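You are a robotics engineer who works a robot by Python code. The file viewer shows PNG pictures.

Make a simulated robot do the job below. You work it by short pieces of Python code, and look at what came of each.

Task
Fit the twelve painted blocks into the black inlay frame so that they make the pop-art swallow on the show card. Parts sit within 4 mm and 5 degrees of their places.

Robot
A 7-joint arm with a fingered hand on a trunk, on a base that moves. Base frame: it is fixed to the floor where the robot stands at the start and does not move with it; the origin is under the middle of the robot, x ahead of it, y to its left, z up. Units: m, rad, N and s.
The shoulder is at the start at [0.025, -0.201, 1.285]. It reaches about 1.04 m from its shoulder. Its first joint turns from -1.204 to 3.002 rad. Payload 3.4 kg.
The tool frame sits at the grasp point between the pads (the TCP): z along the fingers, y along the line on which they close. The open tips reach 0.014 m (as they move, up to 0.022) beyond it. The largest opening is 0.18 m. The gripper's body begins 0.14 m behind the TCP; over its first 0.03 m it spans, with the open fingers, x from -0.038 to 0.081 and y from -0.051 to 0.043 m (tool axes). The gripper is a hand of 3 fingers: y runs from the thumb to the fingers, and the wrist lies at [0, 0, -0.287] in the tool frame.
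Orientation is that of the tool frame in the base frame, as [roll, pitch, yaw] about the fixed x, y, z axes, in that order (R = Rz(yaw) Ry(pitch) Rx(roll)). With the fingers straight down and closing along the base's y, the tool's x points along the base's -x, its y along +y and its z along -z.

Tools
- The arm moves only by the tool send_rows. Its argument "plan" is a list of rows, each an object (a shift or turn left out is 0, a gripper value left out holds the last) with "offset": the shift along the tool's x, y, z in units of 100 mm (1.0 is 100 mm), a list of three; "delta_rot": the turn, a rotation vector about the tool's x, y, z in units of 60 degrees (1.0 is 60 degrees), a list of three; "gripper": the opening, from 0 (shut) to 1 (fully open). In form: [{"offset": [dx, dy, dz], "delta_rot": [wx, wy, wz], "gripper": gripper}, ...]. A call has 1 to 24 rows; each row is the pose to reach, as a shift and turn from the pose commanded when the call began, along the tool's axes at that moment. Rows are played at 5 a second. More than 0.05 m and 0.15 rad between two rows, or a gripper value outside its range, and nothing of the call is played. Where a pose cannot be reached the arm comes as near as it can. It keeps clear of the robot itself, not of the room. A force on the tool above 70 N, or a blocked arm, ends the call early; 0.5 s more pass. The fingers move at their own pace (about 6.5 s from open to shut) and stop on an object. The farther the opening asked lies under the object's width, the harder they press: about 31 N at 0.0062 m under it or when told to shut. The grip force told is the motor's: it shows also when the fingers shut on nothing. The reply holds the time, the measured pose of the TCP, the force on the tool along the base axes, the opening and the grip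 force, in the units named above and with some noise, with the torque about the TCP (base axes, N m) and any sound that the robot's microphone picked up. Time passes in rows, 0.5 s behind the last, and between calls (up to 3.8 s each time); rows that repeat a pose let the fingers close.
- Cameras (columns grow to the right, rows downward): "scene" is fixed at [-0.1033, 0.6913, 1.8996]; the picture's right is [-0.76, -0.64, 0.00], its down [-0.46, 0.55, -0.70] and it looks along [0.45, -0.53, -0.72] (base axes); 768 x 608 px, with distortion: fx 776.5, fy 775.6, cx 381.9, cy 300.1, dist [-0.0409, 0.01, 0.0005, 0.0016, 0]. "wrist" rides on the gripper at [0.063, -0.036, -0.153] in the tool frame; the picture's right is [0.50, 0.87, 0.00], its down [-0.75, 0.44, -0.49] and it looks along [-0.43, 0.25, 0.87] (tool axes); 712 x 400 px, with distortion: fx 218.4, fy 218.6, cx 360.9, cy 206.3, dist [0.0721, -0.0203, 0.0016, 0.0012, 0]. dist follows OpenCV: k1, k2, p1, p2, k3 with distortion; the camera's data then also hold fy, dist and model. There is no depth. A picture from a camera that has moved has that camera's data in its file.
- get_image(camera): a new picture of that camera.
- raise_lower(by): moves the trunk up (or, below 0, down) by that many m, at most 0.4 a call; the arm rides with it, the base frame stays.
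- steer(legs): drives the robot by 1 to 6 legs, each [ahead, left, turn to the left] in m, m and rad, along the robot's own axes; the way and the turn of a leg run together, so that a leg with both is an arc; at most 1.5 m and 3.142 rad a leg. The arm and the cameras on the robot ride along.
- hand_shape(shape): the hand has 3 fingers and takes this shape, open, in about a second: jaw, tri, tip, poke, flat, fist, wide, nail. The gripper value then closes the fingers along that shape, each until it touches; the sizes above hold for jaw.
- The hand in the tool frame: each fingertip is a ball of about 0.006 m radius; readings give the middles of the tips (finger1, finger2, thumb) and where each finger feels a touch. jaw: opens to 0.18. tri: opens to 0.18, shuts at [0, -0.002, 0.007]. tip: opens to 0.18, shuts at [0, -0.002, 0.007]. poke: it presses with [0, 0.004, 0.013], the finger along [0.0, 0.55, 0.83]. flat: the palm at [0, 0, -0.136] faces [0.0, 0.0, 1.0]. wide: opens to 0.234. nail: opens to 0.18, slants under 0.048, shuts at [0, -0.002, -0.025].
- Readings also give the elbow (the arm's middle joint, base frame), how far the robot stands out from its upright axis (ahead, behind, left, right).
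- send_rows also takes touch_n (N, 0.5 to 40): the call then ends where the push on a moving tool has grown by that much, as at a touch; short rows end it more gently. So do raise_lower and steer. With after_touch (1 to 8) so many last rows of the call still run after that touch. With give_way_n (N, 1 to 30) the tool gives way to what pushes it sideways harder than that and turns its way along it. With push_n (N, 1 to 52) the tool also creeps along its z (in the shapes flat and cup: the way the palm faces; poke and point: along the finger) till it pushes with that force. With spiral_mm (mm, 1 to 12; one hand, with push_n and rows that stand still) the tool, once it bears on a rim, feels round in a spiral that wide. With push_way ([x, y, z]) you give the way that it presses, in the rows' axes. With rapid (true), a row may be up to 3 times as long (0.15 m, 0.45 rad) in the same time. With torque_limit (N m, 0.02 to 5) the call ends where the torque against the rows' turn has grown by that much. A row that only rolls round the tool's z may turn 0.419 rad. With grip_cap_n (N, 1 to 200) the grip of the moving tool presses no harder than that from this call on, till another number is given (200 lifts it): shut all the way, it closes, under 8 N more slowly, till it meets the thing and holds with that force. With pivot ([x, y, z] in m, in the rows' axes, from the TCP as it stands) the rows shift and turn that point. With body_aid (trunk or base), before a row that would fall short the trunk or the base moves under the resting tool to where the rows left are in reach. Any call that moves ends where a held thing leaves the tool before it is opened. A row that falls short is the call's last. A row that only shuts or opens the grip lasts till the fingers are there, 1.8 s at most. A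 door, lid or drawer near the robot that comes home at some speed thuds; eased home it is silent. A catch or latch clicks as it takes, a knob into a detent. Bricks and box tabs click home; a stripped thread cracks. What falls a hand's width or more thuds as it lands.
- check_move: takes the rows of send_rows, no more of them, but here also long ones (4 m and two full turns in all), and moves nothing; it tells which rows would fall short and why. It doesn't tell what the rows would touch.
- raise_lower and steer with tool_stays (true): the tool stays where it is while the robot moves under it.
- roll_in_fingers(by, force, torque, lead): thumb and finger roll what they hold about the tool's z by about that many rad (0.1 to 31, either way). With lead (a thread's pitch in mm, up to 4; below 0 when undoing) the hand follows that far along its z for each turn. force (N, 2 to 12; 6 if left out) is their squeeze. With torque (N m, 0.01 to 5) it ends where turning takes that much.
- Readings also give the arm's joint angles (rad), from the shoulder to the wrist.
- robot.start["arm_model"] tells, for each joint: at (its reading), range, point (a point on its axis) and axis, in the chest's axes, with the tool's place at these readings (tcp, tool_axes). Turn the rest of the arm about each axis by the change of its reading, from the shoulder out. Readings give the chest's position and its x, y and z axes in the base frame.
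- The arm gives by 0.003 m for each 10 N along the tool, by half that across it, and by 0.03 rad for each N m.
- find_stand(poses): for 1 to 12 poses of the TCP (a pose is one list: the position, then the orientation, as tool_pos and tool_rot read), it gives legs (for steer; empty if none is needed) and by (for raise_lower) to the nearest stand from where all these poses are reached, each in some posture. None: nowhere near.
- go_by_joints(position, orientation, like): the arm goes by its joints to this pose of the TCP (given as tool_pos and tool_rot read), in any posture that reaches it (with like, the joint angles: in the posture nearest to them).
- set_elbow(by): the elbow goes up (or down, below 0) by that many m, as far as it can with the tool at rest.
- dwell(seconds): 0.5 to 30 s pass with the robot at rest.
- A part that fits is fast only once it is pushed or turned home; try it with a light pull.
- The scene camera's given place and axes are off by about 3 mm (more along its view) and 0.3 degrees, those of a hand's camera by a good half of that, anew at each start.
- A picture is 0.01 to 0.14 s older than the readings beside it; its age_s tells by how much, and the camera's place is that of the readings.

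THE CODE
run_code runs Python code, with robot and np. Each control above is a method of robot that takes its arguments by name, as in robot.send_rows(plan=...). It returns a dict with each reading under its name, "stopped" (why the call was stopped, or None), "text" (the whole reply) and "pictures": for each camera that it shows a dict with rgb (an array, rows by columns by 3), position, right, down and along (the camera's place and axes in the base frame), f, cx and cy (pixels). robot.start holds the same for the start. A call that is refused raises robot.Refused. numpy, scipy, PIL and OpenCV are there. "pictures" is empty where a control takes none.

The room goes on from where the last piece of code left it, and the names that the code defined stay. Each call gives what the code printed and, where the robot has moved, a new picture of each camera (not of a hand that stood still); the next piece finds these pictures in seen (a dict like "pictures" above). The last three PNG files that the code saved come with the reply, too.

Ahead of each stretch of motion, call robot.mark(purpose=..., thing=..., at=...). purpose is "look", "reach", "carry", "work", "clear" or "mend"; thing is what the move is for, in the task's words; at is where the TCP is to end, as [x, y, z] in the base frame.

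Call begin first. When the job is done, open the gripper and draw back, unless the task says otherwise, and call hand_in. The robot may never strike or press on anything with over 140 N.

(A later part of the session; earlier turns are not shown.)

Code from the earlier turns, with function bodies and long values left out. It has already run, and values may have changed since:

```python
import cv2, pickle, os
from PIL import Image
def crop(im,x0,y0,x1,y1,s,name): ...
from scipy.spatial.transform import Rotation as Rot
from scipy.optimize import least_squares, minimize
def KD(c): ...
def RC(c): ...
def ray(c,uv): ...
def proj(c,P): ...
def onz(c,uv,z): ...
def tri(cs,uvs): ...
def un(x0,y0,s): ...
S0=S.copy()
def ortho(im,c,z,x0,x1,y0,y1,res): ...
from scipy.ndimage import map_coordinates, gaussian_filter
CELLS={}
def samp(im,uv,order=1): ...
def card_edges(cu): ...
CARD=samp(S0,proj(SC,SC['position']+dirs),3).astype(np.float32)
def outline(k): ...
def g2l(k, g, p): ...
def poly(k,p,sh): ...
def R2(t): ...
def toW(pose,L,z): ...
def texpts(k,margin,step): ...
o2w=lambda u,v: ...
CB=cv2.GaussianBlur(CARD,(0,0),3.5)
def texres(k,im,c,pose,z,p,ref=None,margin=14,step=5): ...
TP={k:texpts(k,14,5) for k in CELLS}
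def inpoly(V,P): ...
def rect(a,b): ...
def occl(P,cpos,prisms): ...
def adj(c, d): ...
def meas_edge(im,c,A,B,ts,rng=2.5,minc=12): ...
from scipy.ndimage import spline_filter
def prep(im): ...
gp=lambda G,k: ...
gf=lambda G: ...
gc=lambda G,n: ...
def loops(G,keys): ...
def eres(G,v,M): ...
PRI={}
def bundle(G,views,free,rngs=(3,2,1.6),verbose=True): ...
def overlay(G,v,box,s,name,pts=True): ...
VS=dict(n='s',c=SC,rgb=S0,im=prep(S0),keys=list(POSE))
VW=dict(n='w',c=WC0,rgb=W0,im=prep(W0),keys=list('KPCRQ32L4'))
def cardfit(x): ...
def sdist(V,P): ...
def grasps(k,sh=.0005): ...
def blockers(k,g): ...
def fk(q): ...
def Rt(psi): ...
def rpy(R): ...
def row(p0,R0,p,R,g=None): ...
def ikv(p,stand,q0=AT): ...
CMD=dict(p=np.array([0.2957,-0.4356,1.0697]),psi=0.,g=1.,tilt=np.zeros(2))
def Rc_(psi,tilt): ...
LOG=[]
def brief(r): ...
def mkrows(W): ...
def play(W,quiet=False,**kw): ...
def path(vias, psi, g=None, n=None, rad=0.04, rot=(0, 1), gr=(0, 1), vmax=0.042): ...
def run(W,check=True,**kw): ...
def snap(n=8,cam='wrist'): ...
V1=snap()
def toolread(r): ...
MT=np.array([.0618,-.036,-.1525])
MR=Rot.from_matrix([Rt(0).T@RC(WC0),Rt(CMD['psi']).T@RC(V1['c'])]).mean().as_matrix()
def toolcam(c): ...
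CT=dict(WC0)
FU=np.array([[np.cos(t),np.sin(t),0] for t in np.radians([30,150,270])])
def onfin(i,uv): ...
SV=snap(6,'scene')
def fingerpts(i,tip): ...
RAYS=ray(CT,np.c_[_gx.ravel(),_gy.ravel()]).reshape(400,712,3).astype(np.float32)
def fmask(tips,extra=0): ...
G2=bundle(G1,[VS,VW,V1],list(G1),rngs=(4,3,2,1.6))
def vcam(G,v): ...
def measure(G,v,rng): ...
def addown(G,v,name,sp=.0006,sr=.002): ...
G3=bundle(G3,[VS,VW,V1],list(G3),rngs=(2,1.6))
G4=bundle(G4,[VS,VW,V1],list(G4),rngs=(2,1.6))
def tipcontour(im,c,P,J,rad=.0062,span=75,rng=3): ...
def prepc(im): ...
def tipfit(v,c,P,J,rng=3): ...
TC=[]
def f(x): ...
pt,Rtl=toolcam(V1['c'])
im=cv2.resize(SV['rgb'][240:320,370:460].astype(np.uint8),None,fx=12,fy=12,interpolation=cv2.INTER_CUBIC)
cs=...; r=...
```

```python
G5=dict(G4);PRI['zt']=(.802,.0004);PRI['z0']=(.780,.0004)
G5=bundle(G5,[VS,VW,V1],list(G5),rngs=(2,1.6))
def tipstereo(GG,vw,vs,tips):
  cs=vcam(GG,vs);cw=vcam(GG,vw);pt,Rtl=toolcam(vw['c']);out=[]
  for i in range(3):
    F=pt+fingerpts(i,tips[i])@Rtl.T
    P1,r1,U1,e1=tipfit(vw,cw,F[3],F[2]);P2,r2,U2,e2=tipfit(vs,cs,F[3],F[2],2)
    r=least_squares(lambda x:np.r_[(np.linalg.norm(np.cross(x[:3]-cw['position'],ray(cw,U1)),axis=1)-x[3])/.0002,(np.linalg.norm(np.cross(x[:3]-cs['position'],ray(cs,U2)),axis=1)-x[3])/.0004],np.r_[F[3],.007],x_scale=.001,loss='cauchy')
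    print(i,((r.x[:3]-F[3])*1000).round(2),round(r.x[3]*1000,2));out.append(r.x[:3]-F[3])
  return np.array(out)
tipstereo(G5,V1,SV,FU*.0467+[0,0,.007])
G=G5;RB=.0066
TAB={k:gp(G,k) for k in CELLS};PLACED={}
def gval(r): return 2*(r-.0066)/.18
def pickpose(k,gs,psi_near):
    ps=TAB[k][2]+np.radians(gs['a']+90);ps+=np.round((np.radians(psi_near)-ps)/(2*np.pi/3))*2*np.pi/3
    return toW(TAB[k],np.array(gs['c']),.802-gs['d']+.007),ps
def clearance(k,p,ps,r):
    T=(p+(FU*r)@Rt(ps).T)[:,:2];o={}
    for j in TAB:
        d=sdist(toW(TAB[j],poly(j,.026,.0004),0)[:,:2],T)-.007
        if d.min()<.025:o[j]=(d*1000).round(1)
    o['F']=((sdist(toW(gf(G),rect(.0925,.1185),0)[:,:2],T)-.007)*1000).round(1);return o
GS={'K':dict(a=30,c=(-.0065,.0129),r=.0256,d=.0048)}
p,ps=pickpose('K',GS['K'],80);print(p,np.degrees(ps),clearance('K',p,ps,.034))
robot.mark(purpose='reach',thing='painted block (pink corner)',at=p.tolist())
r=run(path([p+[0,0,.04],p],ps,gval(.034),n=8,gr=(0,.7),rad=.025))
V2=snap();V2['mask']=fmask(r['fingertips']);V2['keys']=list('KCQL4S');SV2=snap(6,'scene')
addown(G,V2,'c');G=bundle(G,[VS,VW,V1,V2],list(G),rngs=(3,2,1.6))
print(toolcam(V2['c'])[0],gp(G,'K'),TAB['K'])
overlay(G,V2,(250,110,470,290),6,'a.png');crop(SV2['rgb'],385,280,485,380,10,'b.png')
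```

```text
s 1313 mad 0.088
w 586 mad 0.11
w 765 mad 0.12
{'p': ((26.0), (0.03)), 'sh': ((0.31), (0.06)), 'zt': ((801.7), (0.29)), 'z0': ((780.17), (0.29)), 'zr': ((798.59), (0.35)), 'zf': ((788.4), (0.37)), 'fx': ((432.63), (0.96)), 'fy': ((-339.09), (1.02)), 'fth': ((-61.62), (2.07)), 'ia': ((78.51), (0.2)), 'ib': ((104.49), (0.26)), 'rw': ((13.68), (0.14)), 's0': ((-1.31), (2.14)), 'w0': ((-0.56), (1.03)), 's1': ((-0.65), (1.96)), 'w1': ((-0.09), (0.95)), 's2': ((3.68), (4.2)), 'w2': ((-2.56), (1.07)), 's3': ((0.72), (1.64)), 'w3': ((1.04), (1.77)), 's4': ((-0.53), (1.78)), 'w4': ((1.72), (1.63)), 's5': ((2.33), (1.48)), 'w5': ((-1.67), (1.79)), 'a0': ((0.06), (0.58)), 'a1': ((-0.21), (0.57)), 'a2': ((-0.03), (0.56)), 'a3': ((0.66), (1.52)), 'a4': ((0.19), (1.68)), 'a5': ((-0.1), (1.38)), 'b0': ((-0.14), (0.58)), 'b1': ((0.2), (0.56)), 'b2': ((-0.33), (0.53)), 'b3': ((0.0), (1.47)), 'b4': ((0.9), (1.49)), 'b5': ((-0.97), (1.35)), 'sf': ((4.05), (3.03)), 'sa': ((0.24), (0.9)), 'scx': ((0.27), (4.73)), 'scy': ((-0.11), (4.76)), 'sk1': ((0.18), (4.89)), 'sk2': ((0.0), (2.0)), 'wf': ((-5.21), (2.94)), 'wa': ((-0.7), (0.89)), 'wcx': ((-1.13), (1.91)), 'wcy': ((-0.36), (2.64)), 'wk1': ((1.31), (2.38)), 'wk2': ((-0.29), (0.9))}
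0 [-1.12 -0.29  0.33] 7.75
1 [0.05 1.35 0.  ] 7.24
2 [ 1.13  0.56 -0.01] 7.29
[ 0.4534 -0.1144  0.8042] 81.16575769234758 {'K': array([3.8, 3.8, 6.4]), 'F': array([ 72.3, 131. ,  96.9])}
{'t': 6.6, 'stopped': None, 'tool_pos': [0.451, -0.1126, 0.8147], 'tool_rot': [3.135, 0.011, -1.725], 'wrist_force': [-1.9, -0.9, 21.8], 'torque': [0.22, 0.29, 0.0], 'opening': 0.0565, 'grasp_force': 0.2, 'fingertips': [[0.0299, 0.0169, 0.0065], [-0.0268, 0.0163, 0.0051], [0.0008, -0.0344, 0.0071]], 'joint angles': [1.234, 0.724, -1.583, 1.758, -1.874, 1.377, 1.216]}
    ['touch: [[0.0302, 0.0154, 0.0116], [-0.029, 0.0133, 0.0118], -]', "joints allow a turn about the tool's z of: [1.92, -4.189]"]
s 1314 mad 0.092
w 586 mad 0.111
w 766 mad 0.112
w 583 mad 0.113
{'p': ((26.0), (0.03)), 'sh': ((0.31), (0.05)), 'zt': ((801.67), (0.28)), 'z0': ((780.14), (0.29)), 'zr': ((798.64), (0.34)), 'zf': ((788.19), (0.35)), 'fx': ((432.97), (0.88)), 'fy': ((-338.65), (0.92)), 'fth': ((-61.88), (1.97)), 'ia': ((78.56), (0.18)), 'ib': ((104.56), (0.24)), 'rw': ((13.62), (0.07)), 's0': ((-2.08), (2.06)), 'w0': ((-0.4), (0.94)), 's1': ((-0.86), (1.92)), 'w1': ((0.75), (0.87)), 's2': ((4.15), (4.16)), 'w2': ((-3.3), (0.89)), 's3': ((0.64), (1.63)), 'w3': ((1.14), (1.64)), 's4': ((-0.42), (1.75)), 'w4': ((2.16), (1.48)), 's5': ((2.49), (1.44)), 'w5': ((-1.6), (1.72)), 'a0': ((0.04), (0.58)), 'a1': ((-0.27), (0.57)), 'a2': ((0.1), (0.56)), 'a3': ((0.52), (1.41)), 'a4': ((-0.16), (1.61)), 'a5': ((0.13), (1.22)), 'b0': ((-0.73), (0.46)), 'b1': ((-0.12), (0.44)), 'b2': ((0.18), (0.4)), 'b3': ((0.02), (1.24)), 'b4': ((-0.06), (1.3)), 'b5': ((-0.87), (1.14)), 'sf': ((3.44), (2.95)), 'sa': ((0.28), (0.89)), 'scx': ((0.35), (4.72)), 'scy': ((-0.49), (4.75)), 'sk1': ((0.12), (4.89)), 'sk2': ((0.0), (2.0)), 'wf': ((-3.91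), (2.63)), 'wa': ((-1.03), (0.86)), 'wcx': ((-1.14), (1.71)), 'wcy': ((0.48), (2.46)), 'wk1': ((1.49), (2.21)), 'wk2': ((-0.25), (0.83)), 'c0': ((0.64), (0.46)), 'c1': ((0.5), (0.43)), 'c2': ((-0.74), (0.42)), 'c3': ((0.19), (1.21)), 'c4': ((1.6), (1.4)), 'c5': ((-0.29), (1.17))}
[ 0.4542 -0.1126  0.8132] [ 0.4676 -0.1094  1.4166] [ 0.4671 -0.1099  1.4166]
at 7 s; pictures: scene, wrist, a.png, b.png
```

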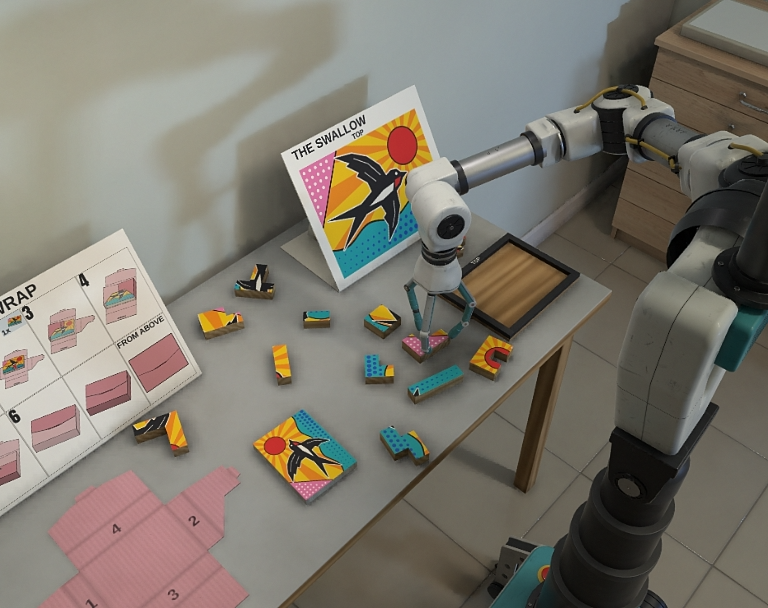

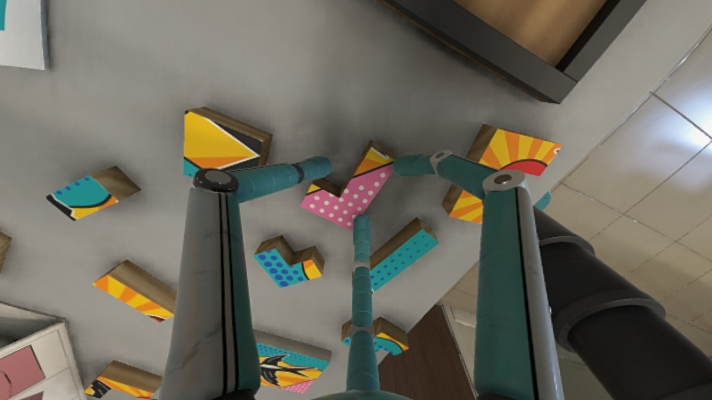

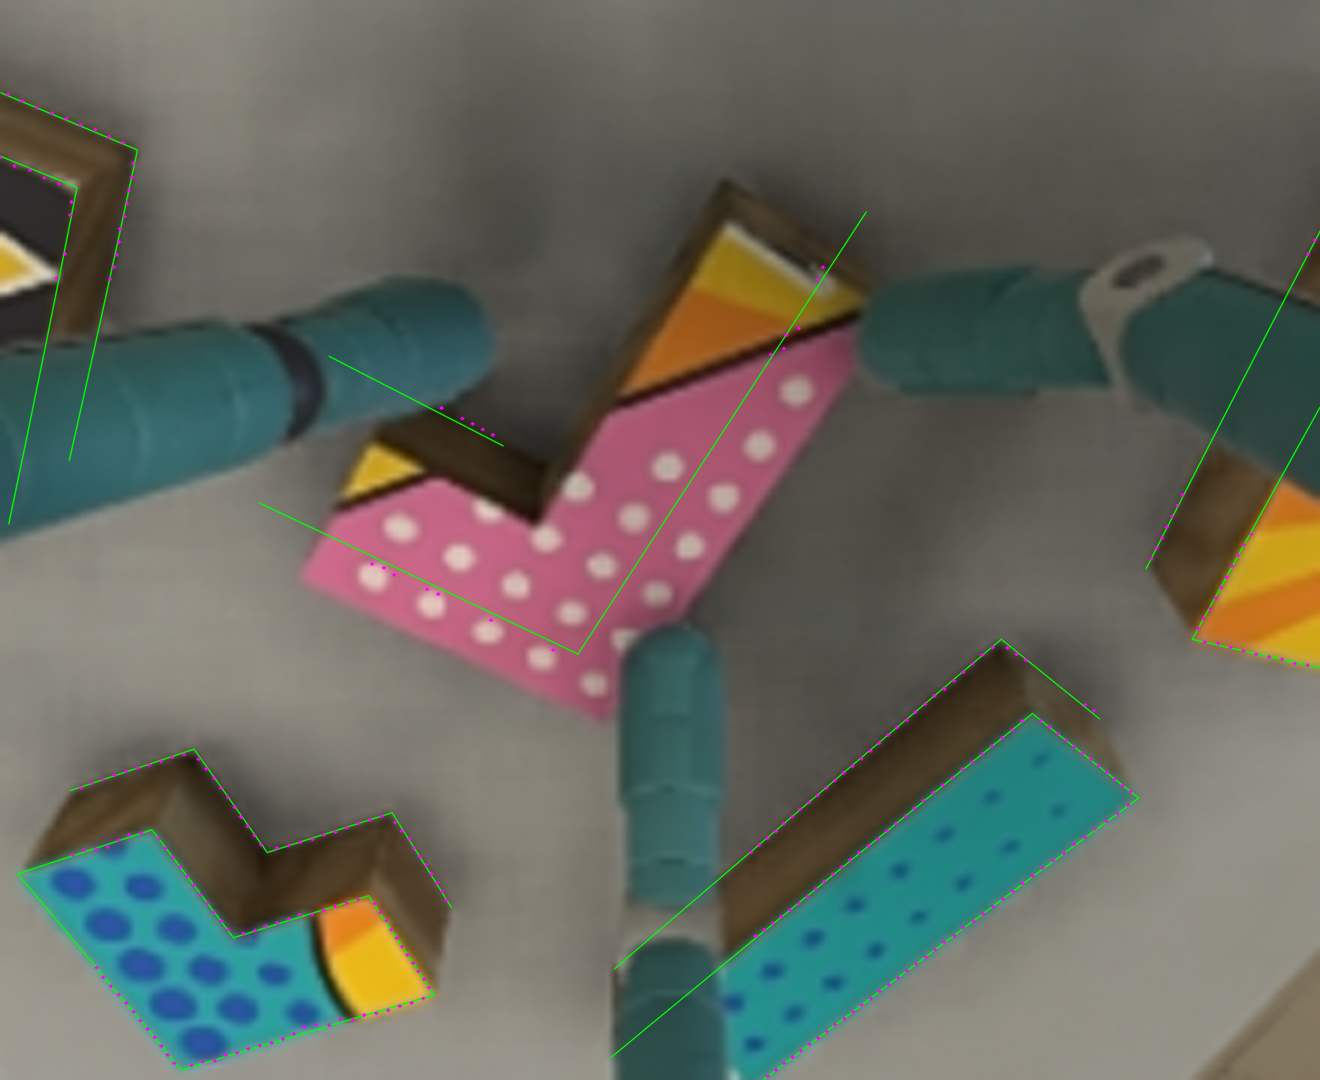

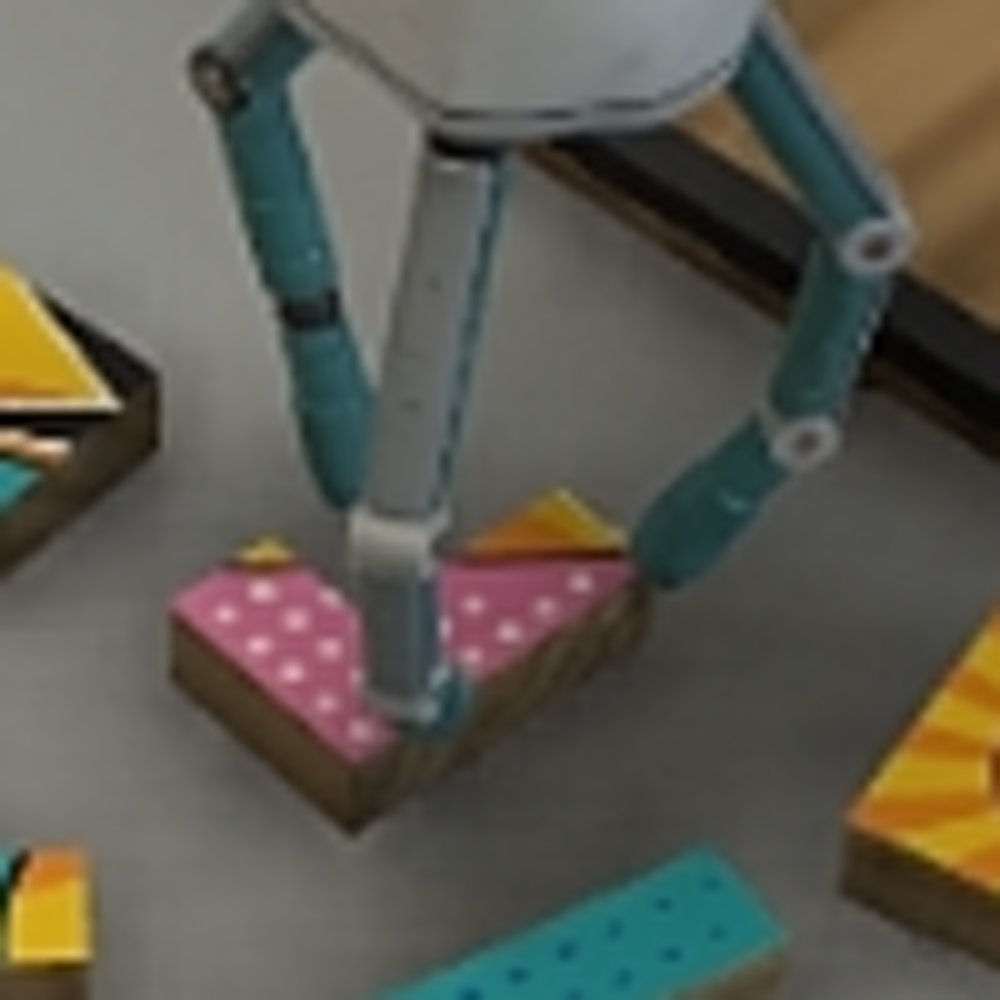

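```python
print(LOG[0]['text']);print(LOG[1]['text'])
V2['keys']=list('CQL4S');G=bundle(G,[VS,VW,V1,V2],list(G),rngs=(2,1.6),verbose=False)
CBW=cv2.GaussianBlur(CARD,(0,0),1.0)
def texfit(k,v,c,x0,z,span=.012,dth=(0,)):
    g,ix=TP[k];im=gaussian_filter(v['rgb'],(1,1,0));T=CB[ix];Lg=g2l(k,g,.026)
    def vis(x):
        u=proj(c,toW(x,Lg,z)).round().astype(int);h,w_=im.shape[:2];ok=(u[:,0]>1)&(u[:,0]<w_-2)&(u[:,1]>1)&(u[:,1]<h-2)
        if v.get('mask') is not None: ok&=v['mask'][np.clip(u[:,1],0,h-1),np.clip(u[:,0],0,w_-1)]==0
        return ok
    def res(x,ok):
        I=samp(im,proj(c,toW(x,Lg[ok],z)));a=(I*T[ok]).sum()/(T[ok]**2).sum();return (I-a*T[ok]).ravel()
    cand=[x0+[a,b,t] for a in np.arange(-span,span+1e-6,.002) for b in np.arange(-span,span+1e-6,.002) for t in dth]
    x=min(cand,key=lambda x:np.mean(res(x,vis(x))**2));ok=vis(x)
    r=least_squares(res,x,args=(ok,),x_scale=[.001,.001,.02],loss='soft_l1',f_scale=20);return r.x,np.sqrt(np.mean(r.fun**2))
x,e=texfit('K',V2,vcam(G,V2),gp(G,'K'),G['zt'],.014);print(x,e,gp(G,'K'))
print(toolcam(V2['c'])[0],Rot.from_matrix(toolcam(V2['c'])[1]@Rt(CMD['psi']).T).as_rotvec())
CMDs=dict(CMD);CMD.update(p=np.array([.52,-.125,.89]),psi=np.radians(80),g=.08/.18);print(path([p+[0,0,.04],p],ps,gval(.034),n=8,gr=(0,.7),rad=.025));CMD.update(CMDs)
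print(robot.check_move(plan=[{'offset':[0,0,0]}])['text'])
```

```text
t: 4.5
tool_pos: [0.5201, -0.1238, 0.8892]
tool_rot: [-3.14, 0.004, -1.743]
wrist_force: [0.1, 0.6, 0.0]
torque: [0.0, -0.04, 0.0]
opening: 0.0802
grasp_force: 0.0
shape: jaw
fingertips: [[0.041, 0.023, 0.0067], [-0.0405, 0.0229, 0.0066], [0.0001, -0.0465, 0.0075]]
joint angles: [1.349, 0.7, -1.504, 1.627, -1.765, 1.491, 1.101]
elbow: [0.3326, -0.4273, 1.2148]
joints allow a turn about the tool's z of: [1.92, -4.014]
trunk travel left (down, up): [-0.392, 0.151]
robot x, y, heading: [-0.0011, -0.0001, 0.002]
stands out: [0.622, 0.255, 0.238, 0.503]
chest position: [0.0101, -0.0048, 1.2852]
chest axes: [[0.9998, 0.0001, -0.0206], [0.0, 1.0, 0.0039], [0.0206, -0.0039, 0.9998]]
t: 6.6
tool_pos: [0.451, -0.1126, 0.8147]
tool_rot: [3.135, 0.011, -1.725]
wrist_force: [-1.9, -0.9, 21.8]
torque: [0.22, 0.29, 0.0]
opening: 0.0565
grasp_force: 0.2
shape: jaw
fingertips: [[0.0299, 0.0169, 0.0065], [-0.0268, 0.0163, 0.0051], [0.0008, -0.0344, 0.0071]]
touch: [[0.0302, 0.0154, 0.0116], [-0.029, 0.0133, 0.0118], -]
joint angles: [1.234, 0.724, -1.583, 1.758, -1.874, 1.377, 1.216]
elbow: [0.3141, -0.4318, 1.1777]
joints allow a turn about the tool's z of: [1.92, -4.189]
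trunk travel left (down, up): [-0.392, 0.151]
robot x, y, heading: [-0.0011, -0.0001, 0.002]
stands out: [0.563, 0.255, 0.238, 0.507]
chest position: [0.0062, -0.0045, 1.2852]
chest axes: [[0.9998, 0.0, -0.0182], [0.0001, 1.0, 0.0035], [0.0182, -0.0035, 0.9998]]
[ 0.4592 -0.0988  1.3973] 16.615905495654143 [ 0.4676 -0.1094  1.416 ]
[ 0.4542 -0.1126  0.8132] [ 0.0105  0.0033 -0.0024]
[[ 0.5166 -0.1245  0.8876  1.3988  0.4194]
 [ 0.5062 -0.1228  0.8805  1.4013  0.3944]
 [ 0.489  -0.1201  0.8687  1.4039  0.3694]
 [ 0.4719 -0.1173  0.8568  1.4064  0.3444]
 [ 0.458  -0.1151  0.8413  1.409   0.3194]
 [ 0.4534 -0.1144  0.821   1.4115  0.3044]
 [ 0.4534 -0.1144  0.8084  1.4141  0.3044]
 [ 0.4534 -0.1144  0.8042  1.4166  0.3044]]
every row is in reach
fingertips at the last pose, as now bent (base frame): [[0.431, -0.141, 0.798], [0.441, -0.085, 0.799], [0.486, -0.119, 0.797]]
at 7 s; pictures: scene, wrist
```

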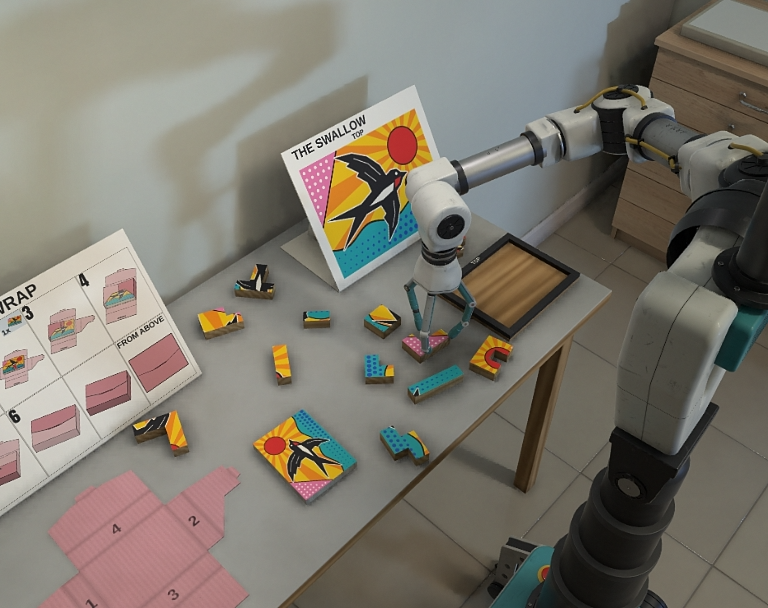

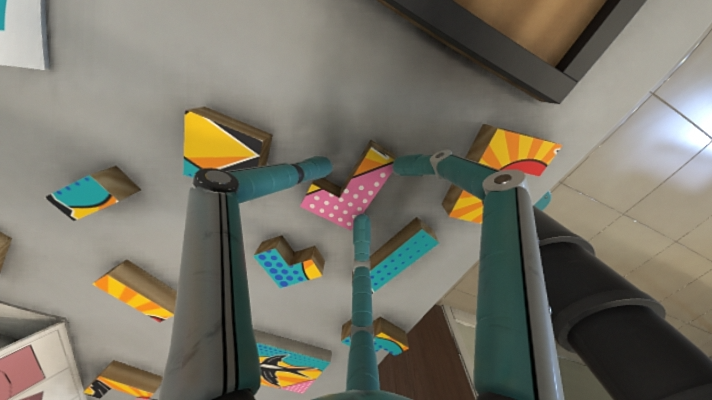

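```python
TAB={k:gp(G,k) for k in CELLS};TAB['K']=x.copy()
p,ps=pickpose('K',GS['K'],80);p0=CMD['p'].copy();g0=gval(.035)
robot.mark(purpose='mend',thing='painted block (pink corner)',at=(p+[0,0,.019]).tolist())
W=np.array([[*p0[:2],.810,CMD['psi'],CMD['g']],[*p0[:2],.817,CMD['psi'],CMD['g']],[*p0[:2],.822,CMD['psi'],CMD['g']],[*(.75*p0[:2]+.25*p[:2]),.824,CMD['psi'],CMD['g']],[*(.3*p0[:2]+.7*p[:2]),.824,ps,CMD['g']],[*p[:2],p[2]+.019,ps,CMD['g']]])
r=run(W)
V3=snap();V3['mask']=fmask(r['fingertips']);V3['keys']=list('CQL4S');SV3=snap(6,'scene')
addown(G,V3,'d');G=bundle(G,[VS,VW,V1,V2,V3],list(G),rngs=(3,2,1.6))
print(texfit('K',V3,vcam(G,V3),x,G['zt'],.004),x)
print(CMD['p'],toolcam(V3['c'])[0],Rot.from_matrix(toolcam(V3['c'])[1]@Rt(CMD['psi']).T).as_rotvec())
tipstereo(G,V3,SV3,FU*.034+[0,0,.007])
im=V3['rgb'].copy();im[V3['mask']>0]*=.6;crop(im,150,100,570,400,4,'a.png')
```

```text
{'t': 8.3, 'stopped': None, 'tool_pos': [0.4449, -0.1025, 0.8235], 'tool_rot': [3.139, 0.005, -1.743], 'wrist_force': [0.3, 0.1, 0.4], 'torque': [-0.02, 0.04, -0.01], 'opening': 0.0546, 'grasp_force': 0.1, 'fingertips': [[0.0294, 0.0167, 0.0075], [-0.0305, 0.0172, 0.0081], [0.0008, -0.0344, 0.0071]], 'joint angles': [1.244, 0.71, -1.576, 1.798, -1.881, 1.408, 1.285]}
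    ["joints allow a turn about the tool's z of: [1.745, -4.363]"]
s 1313 mad 0.094
w 584 mad 0.114
w 762 mad 0.117
w 565 mad 0.108
w 585 mad 0.107
{'p': ((26.0), (0.03)), 'sh': ((0.33), (0.04)), 'zt': ((801.67), (0.28)), 'z0': ((780.15), (0.29)), 'zr': ((798.68), (0.33)), 'zf': ((788.15), (0.35)), 'fx': ((432.49), (0.84)), 'fy': ((-338.78), (0.88)), 'fth': ((-61.92), (1.93)), 'ia': ((78.58), (0.16)), 'ib': ((104.56), (0.23)), 'rw': ((13.63), (0.06)), 's0': ((-1.7), (2.0)), 'w0': ((-0.3), (0.9)), 's1': ((-0.7), (1.9)), 'w1': ((0.42), (0.84)), 's2': ((4.08), (4.12)), 'w2': ((-3.2), (0.83)), 's3': ((0.66), (1.63)), 'w3': ((1.6), (1.55)), 's4': ((-0.31), (1.73)), 'w4': ((1.89), (1.37)), 's5': ((2.59), (1.41)), 'w5': ((-1.59), (1.69)), 'a0': ((0.08), (0.58)), 'a1': ((-0.25), (0.57)), 'a2': ((0.07), (0.55)), 'a3': ((0.45), (1.34)), 'a4': ((-0.02), (1.57)), 'a5': ((0.2), (1.13)), 'b0': ((-0.46), (0.41)), 'b1': ((0.27), (0.39)), 'b2': ((0.26), (0.35)), 'b3': ((-0.1), (1.12)), 'b4': ((0.42), (1.2)), 'b5': ((-0.64), (1.02)), 'sf': ((3.46), (2.89)), 'sa': ((0.25), (0.89)), 'scx': ((0.57), (4.71)), 'scy': ((-0.47), (4.75)), 'sk1': ((0.04), (4.88)), 'sk2': ((0.0), (2.0)), 'wf': ((-4.58), (2.46)), 'wa': ((-1.2), (0.84)), 'wcx': ((-1.24), (1.56)), 'wcy': ((0.3), (2.33)), 'wk1': ((1.43), (2.06)), 'wk2': ((-0.28), (0.79)), 'c0': ((0.94), (0.4)), 'c1': ((0.94), (0.36)), 'c2': ((-0.72), (0.35)), 'c3': ((0.25), (1.08)), 'c4': ((1.99), (1.28)), 'c5': ((-0.05), (1.03)), 'd0': ((-0.61), (0.4)), 'd1': ((-0.9), (0.36)), 'd2': ((-0.05), (0.34)), 'd3': ((0.42), (1.11)), 'd4': ((-1.19), (1.27)), 'd5': ((-0.53), (1.04))}
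(array([ 0.4586, -0.0989,  1.4001]), np.float64(15.106052371957972)) [ 0.4592 -0.0988  1.3973]
[ 0.4454 -0.103   0.8232] [ 0.4445 -0.1027  0.8243] [ 0.0023  0.0014 -0.0003]
0 [-0.2  -0.75 -1.53] 7.35
1 [ 0.64  1.69 -1.26] 7.39
2 [ 1.32  0.02 -0.79] 7.38
at 8 s; pictures: scene, wrist, a.png
```

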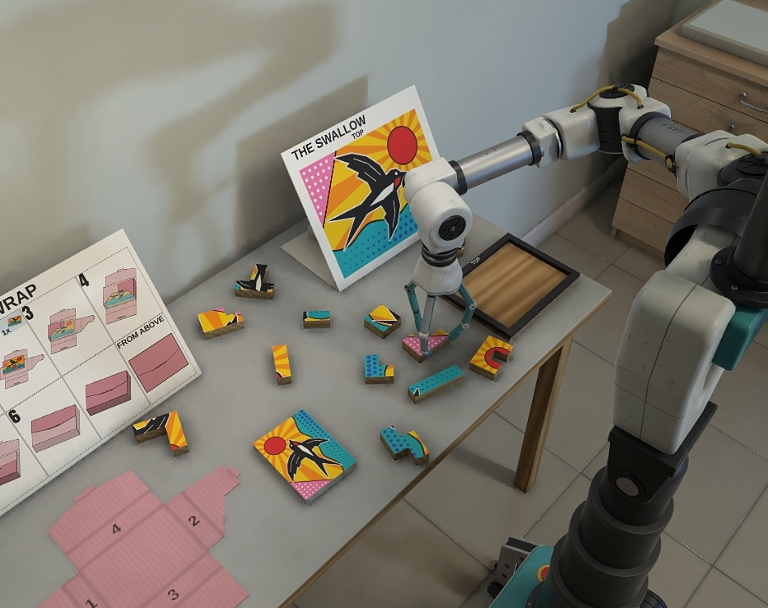

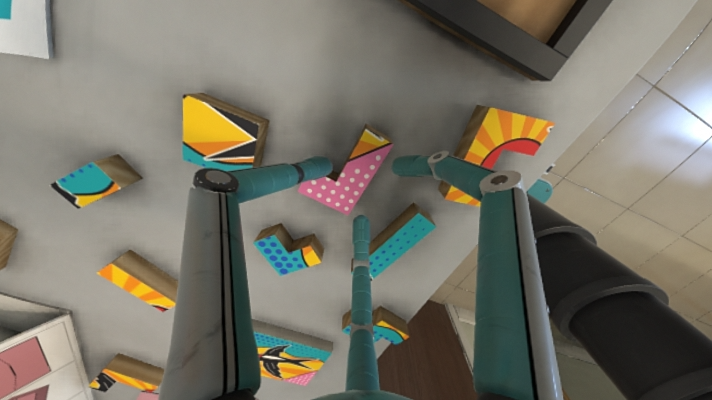

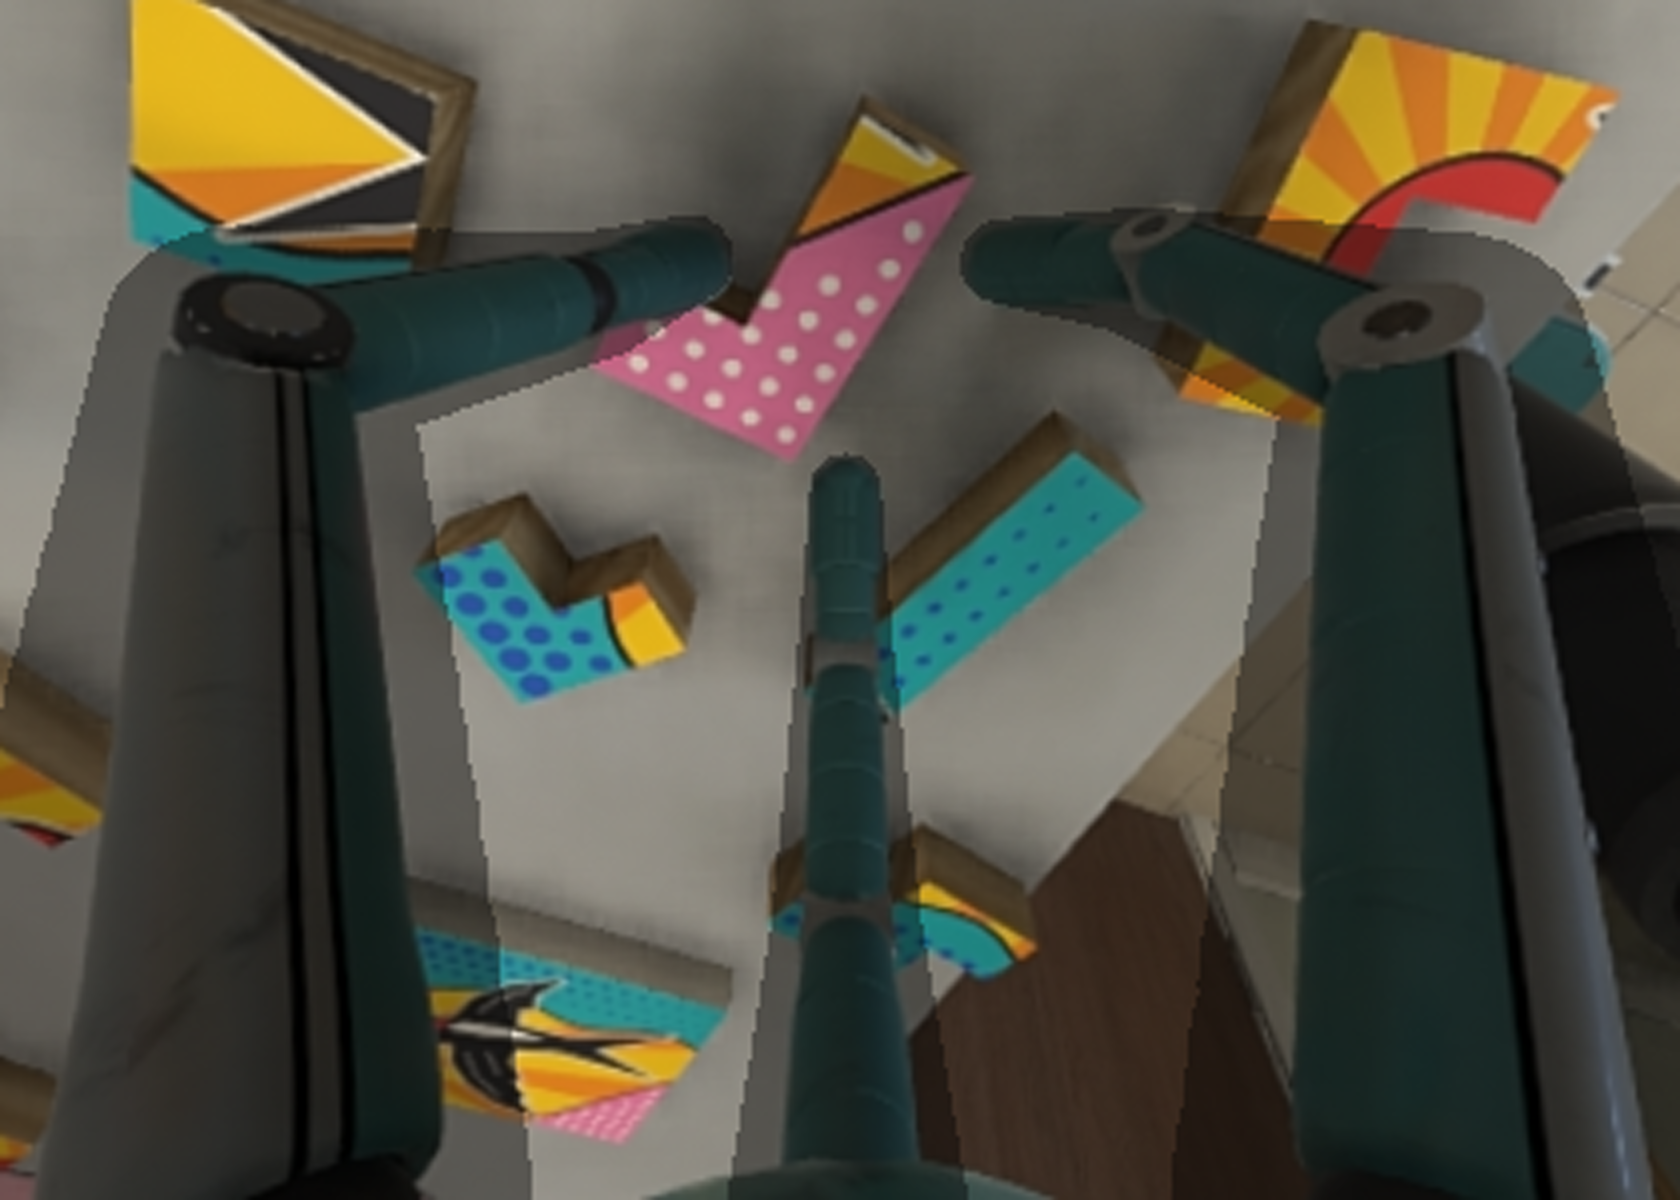

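```python
def fmask(tips,extra=0):
    m=np.zeros((400,712),bool);rad=np.array([.0085,.0105,.0092,.0084])+extra
    for i in range(3):
        P=fingerpts(i,tips[i])
        for j in range(3):
            for t in np.linspace(0,1,16):
                q=P[j]*(1-t)+P[j+1]*t-MT;rr=rad[j]*(1-t)+rad[j+1]*t;d=np.linalg.norm(q)
                m|=RAYS@(q/d).astype(np.float32)>np.sqrt(1-(rr/d)**2)
    return m.astype(np.uint8)
Vn=snap();print(LOG[-1]['pictures']['wrist']['position'],V3['c']['position'],Vn['c']['position'],cv2.phaseCorrelate(Vn['rgb'][:150].mean(2),V3['rgb'][:150].mean(2)),cv2.phaseCorrelate(Vn['rgb'][:150].mean(2),r['pictures']['wrist']['rgb'][:150].mean(2)))
print(robot.get_image(camera='wrist')['text'])
def vtool(G,v): return toolcam(adj(v['c'],gc(G,v['own'])))
for v in(VW,V1,V2,V3): print(vtool(G,v)[0])
TAB['K']=texfit('K',V3,vcam(G,V3),x,G['zt'],.004)[0]
p,ps=pickpose('K',GS['K'],80);err=vtool(G,V3)[0]-CMD['p'];print(p,err)
robot.mark(purpose='reach',thing='painted block (pink corner)',at=p.tolist())
r=run(path([p-.5*err],ps,n=6),touch_n=5)
V4=snap();V4['mask']=fmask(r['fingertips']);V4['keys']=list('CQL4S')
addown(G,V4,'e');G=bundle(G,[VS,VW,V1,V2,V3,V4],list(G),rngs=(3,2,1.6),verbose=False)
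print(texfit('K',V4,vcam(G,V4),x,G['zt'],.004),TAB['K']);print(vtool(G,V4)[0],CMD['p'],gc(G,'e'))
crop(V4['rgb'],260,110,460,270,6,'a.png')
```

```text
Traceback (most recent call last):
  File "code20", line 11, in <module>
    Vn=snap();print(LOG[-1]['pictures']['wrist']['position'],V3['c']['position'],Vn['c']['position'],cv2.phaseCorrelate(Vn['rgb'][:150].mean(2),V3['rgb'][:150].mean(2)),cv2.phaseCorrelate(Vn['rgb'][:150].mean(2),r['pictures']['wrist']['rgb'][:150].mean(2)))
                    ~~~~~~~~~~~~~~~~~~~^^^^^^^^^
KeyError: 'wrist'
at 8 s; pictures: none, as the robot has not moved
```

```python
print(V3['c']['position'],Vn['c']['position'],cv2.phaseCorrelate(Vn['rgb'][:150].mean(2),V3['rgb'][:150].mean(2)))
gi=robot.get_image(camera='wrist');print(gi['text'],gi['taken'])
def vtool(G,v): return toolcam(adj(v['c'],gc(G,v['own'])))
for v in(VW,V1,V2,V3): print(vtool(G,v)[0])
def snap(n=8,cam='wrist'):
    ims=[robot.get_image(camera=cam)['pictures'][cam] for i in range(n)]
    sp=np.ptp([i['position'] for i in ims],axis=0).max()
    if sp>.00015: print('cam moving',np.array([i['position'] for i in ims]))
    im=np.mean([i['rgb'].astype(float) for i in ims],0); c={k:v for k,v in ims[-1].items() if k!='rgb'}
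    return dict(n=cam[0],c=c,rgb=im,im=prep(im))
TAB['K']=texfit('K',V3,vcam(G,V3),x,G['zt'],.004)[0]
p,ps=pickpose('K',GS['K'],80);err=vtool(G,V3)[0]-CMD['p'];print(p,err)
robot.mark(purpose='reach',thing='painted block (pink corner)',at=p.tolist())
r=run(path([p-.5*err],ps,n=6),touch_n=5)
V4=snap();V4['mask']=fmask(r['fingertips']);V4['keys']=list('CQL4S')
addown(G,V4,'e');G=bundle(G,[VS,VW,V1,V2,V3,V4],list(G),rngs=(3,2,1.6),verbose=False)
print(texfit('K',V4,vcam(G,V4),x,G['zt'],.004),TAB['K']);print(vtool(G,V4)[0],CMD['p'],gc(G,'e'))
crop(V4['rgb'],260,110,460,270,6,'a.png')
```

```text
[ 0.4695 -0.1701  0.9766] [ 0.4695 -0.1701  0.9766] ((-0.0013248318704199846, 0.0006302618494089529), 0.9973126698316342)
taken 
[ 0.2967 -0.4362  1.0684]
[ 0.5208 -0.1244  0.8896]
[ 0.4528 -0.1126  0.8143]
[ 0.4456 -0.1032  0.8239]
[ 0.4448 -0.1031  0.8042] [ 0.0002 -0.0002  0.0007]
{'t': 9.8, 'stopped': None, 'tool_pos': [0.4447, -0.1032, 0.8052], 'tool_rot': [3.139, 0.005, -1.743], 'wrist_force': [0.4, -0.4, 1.0], 'torque': [0.0, 0.0, -0.02], 'opening': 0.0546, 'grasp_force': 0.0, 'fingertips': [[0.0294, 0.0167, 0.0075], [-0.0305, 0.0172, 0.0081], [0.0008, -0.0344, 0.0071]], 'joint angles': [1.216, 0.705, -1.587, 1.775, -1.906, 1.381, 1.278]}
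    ["joints allow a turn about the tool's z of: [1.745, -4.363]"]
(array([ 0.4585, -0.0993,  1.3982]), np.float64(16.29024200889864)) [ 0.4586 -0.0989  1.4001]
[ 0.4441 -0.1041  0.8047] [ 0.4447 -0.103   0.8039] [-0.0012  0.0006 -0.0005 -0.     -0.0016  0.0002]
at 10 s; pictures: scene, wrist, a.png
```

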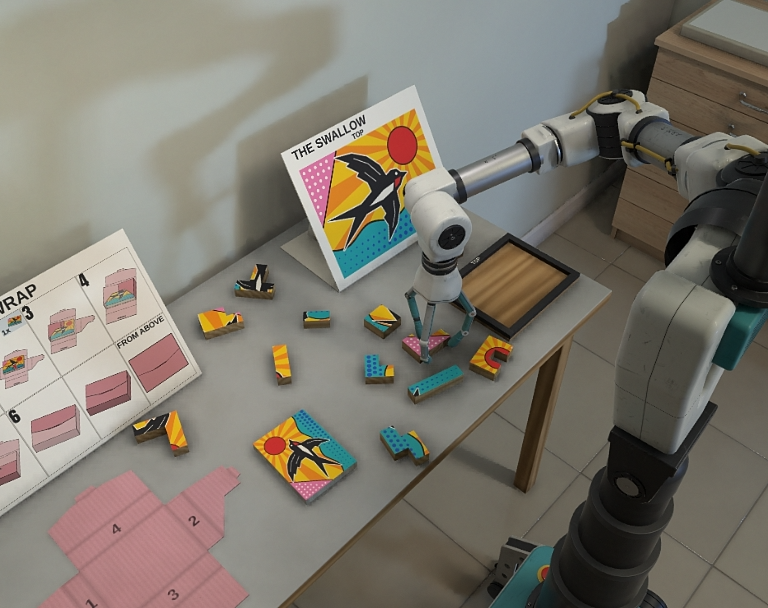

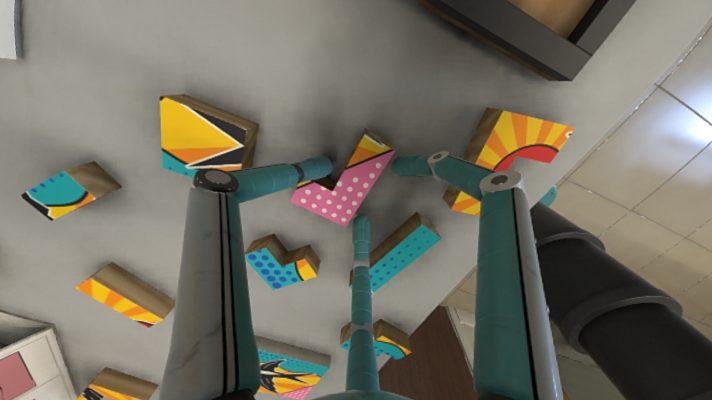

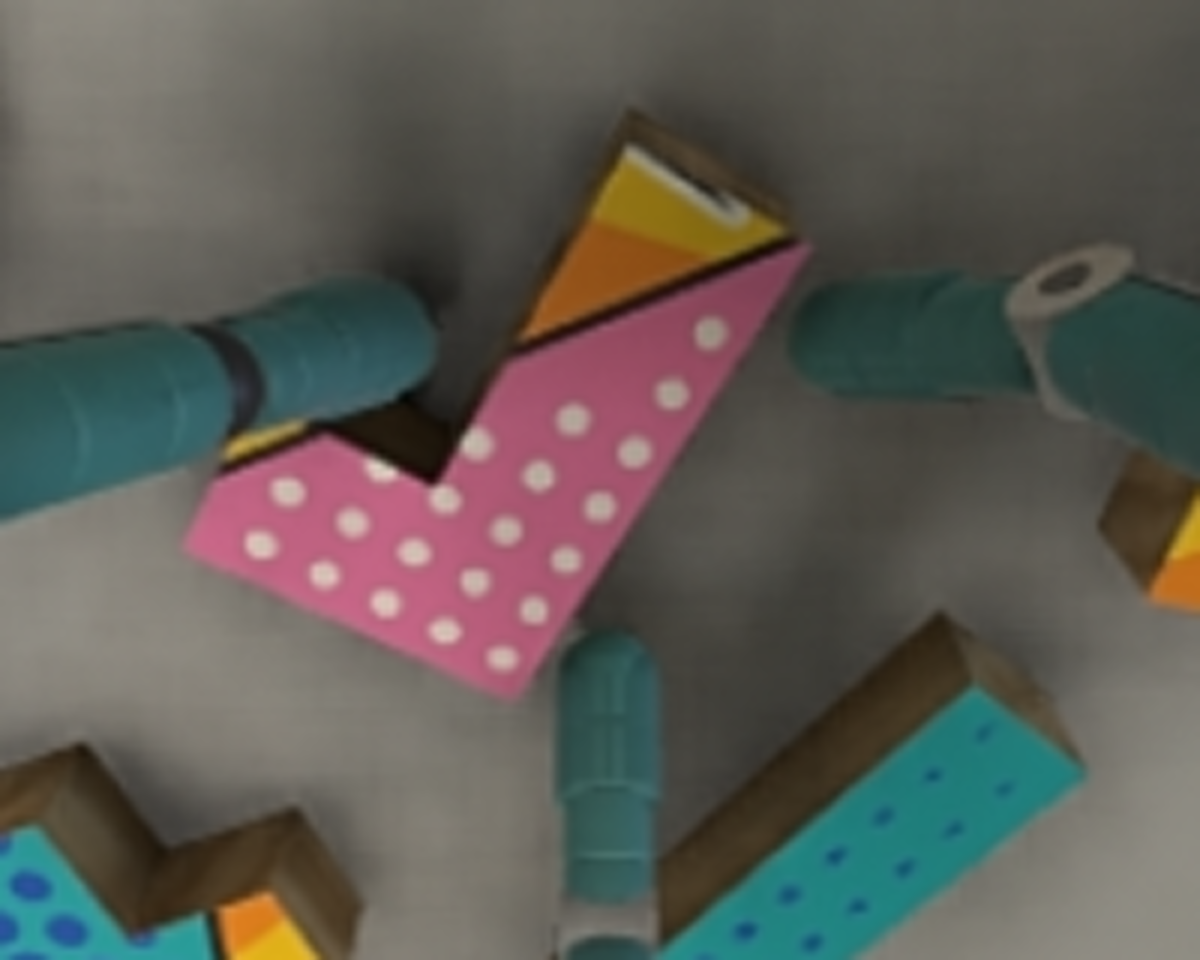

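```python
def grip(g,n=1,**kw): return play(np.array([[*CMD['p'],CMD['psi'],g]]*n),**kw)
r=grip(0.,1,grip_cap_n=10)
V5=snap();V5['mask']=fmask(r['fingertips']);V5['keys']=list('CQL4S');SV5=snap(6,'scene')
addown(G,V5,'g');G=bundle(G,[V5],['g%d'%i for i in range(6)],rngs=(3,2,1.6),verbose=False)
print(texfit('K',V5,vcam(G,V5),x,G['zt'],.004),TAB['K']);print(vtool(G,V5)[0],CMD['p'],gc(G,'g'))
crop(V5['rgb'],260,110,460,270,6,'a.png');crop(SV5['rgb'],385,290,485,390,10,'b.png')
```

```text
{'t': 11.8, 'stopped': None, 'tool_pos': [0.4448, -0.1033, 0.8051], 'tool_rot': [3.139, 0.005, -1.743], 'wrist_force': [0.2, -0.5, -0.5], 'torque': [0.02, -0.01, 0.04], 'opening': 0.0306, 'grasp_force': 9.8, 'fingertips': [[0.0083, 0.0091, 0.0048], [-0.0085, 0.0096, 0.0046], [0.0006, -0.023, 0.0065]], 'joint angles': [1.216, 0.705, -1.587, 1.775, -1.906, 1.381, 1.278]}
    ['mean force: [-0.04, 0.04, 0.14]', 'touch: [[0.0078, 0.0049, 0.0045], [-0.0075, 0.0052, 0.0056], [-0.0002, -0.021, 0.0057]]', "joints allow a turn about the tool's z of: [1.745, -4.363]"]
(array([ 0.4596, -0.0988,  1.4021]), np.float64(17.716372106426597)) [ 0.4586 -0.0989  1.4001]
[ 0.4443 -0.1042  0.8044] [ 0.4447 -0.103   0.8039] [-0.0013  0.0006 -0.0004 -0.0001 -0.0017 -0.    ]
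at 12 s; pictures: scene, wrist, a.png, b.png
```

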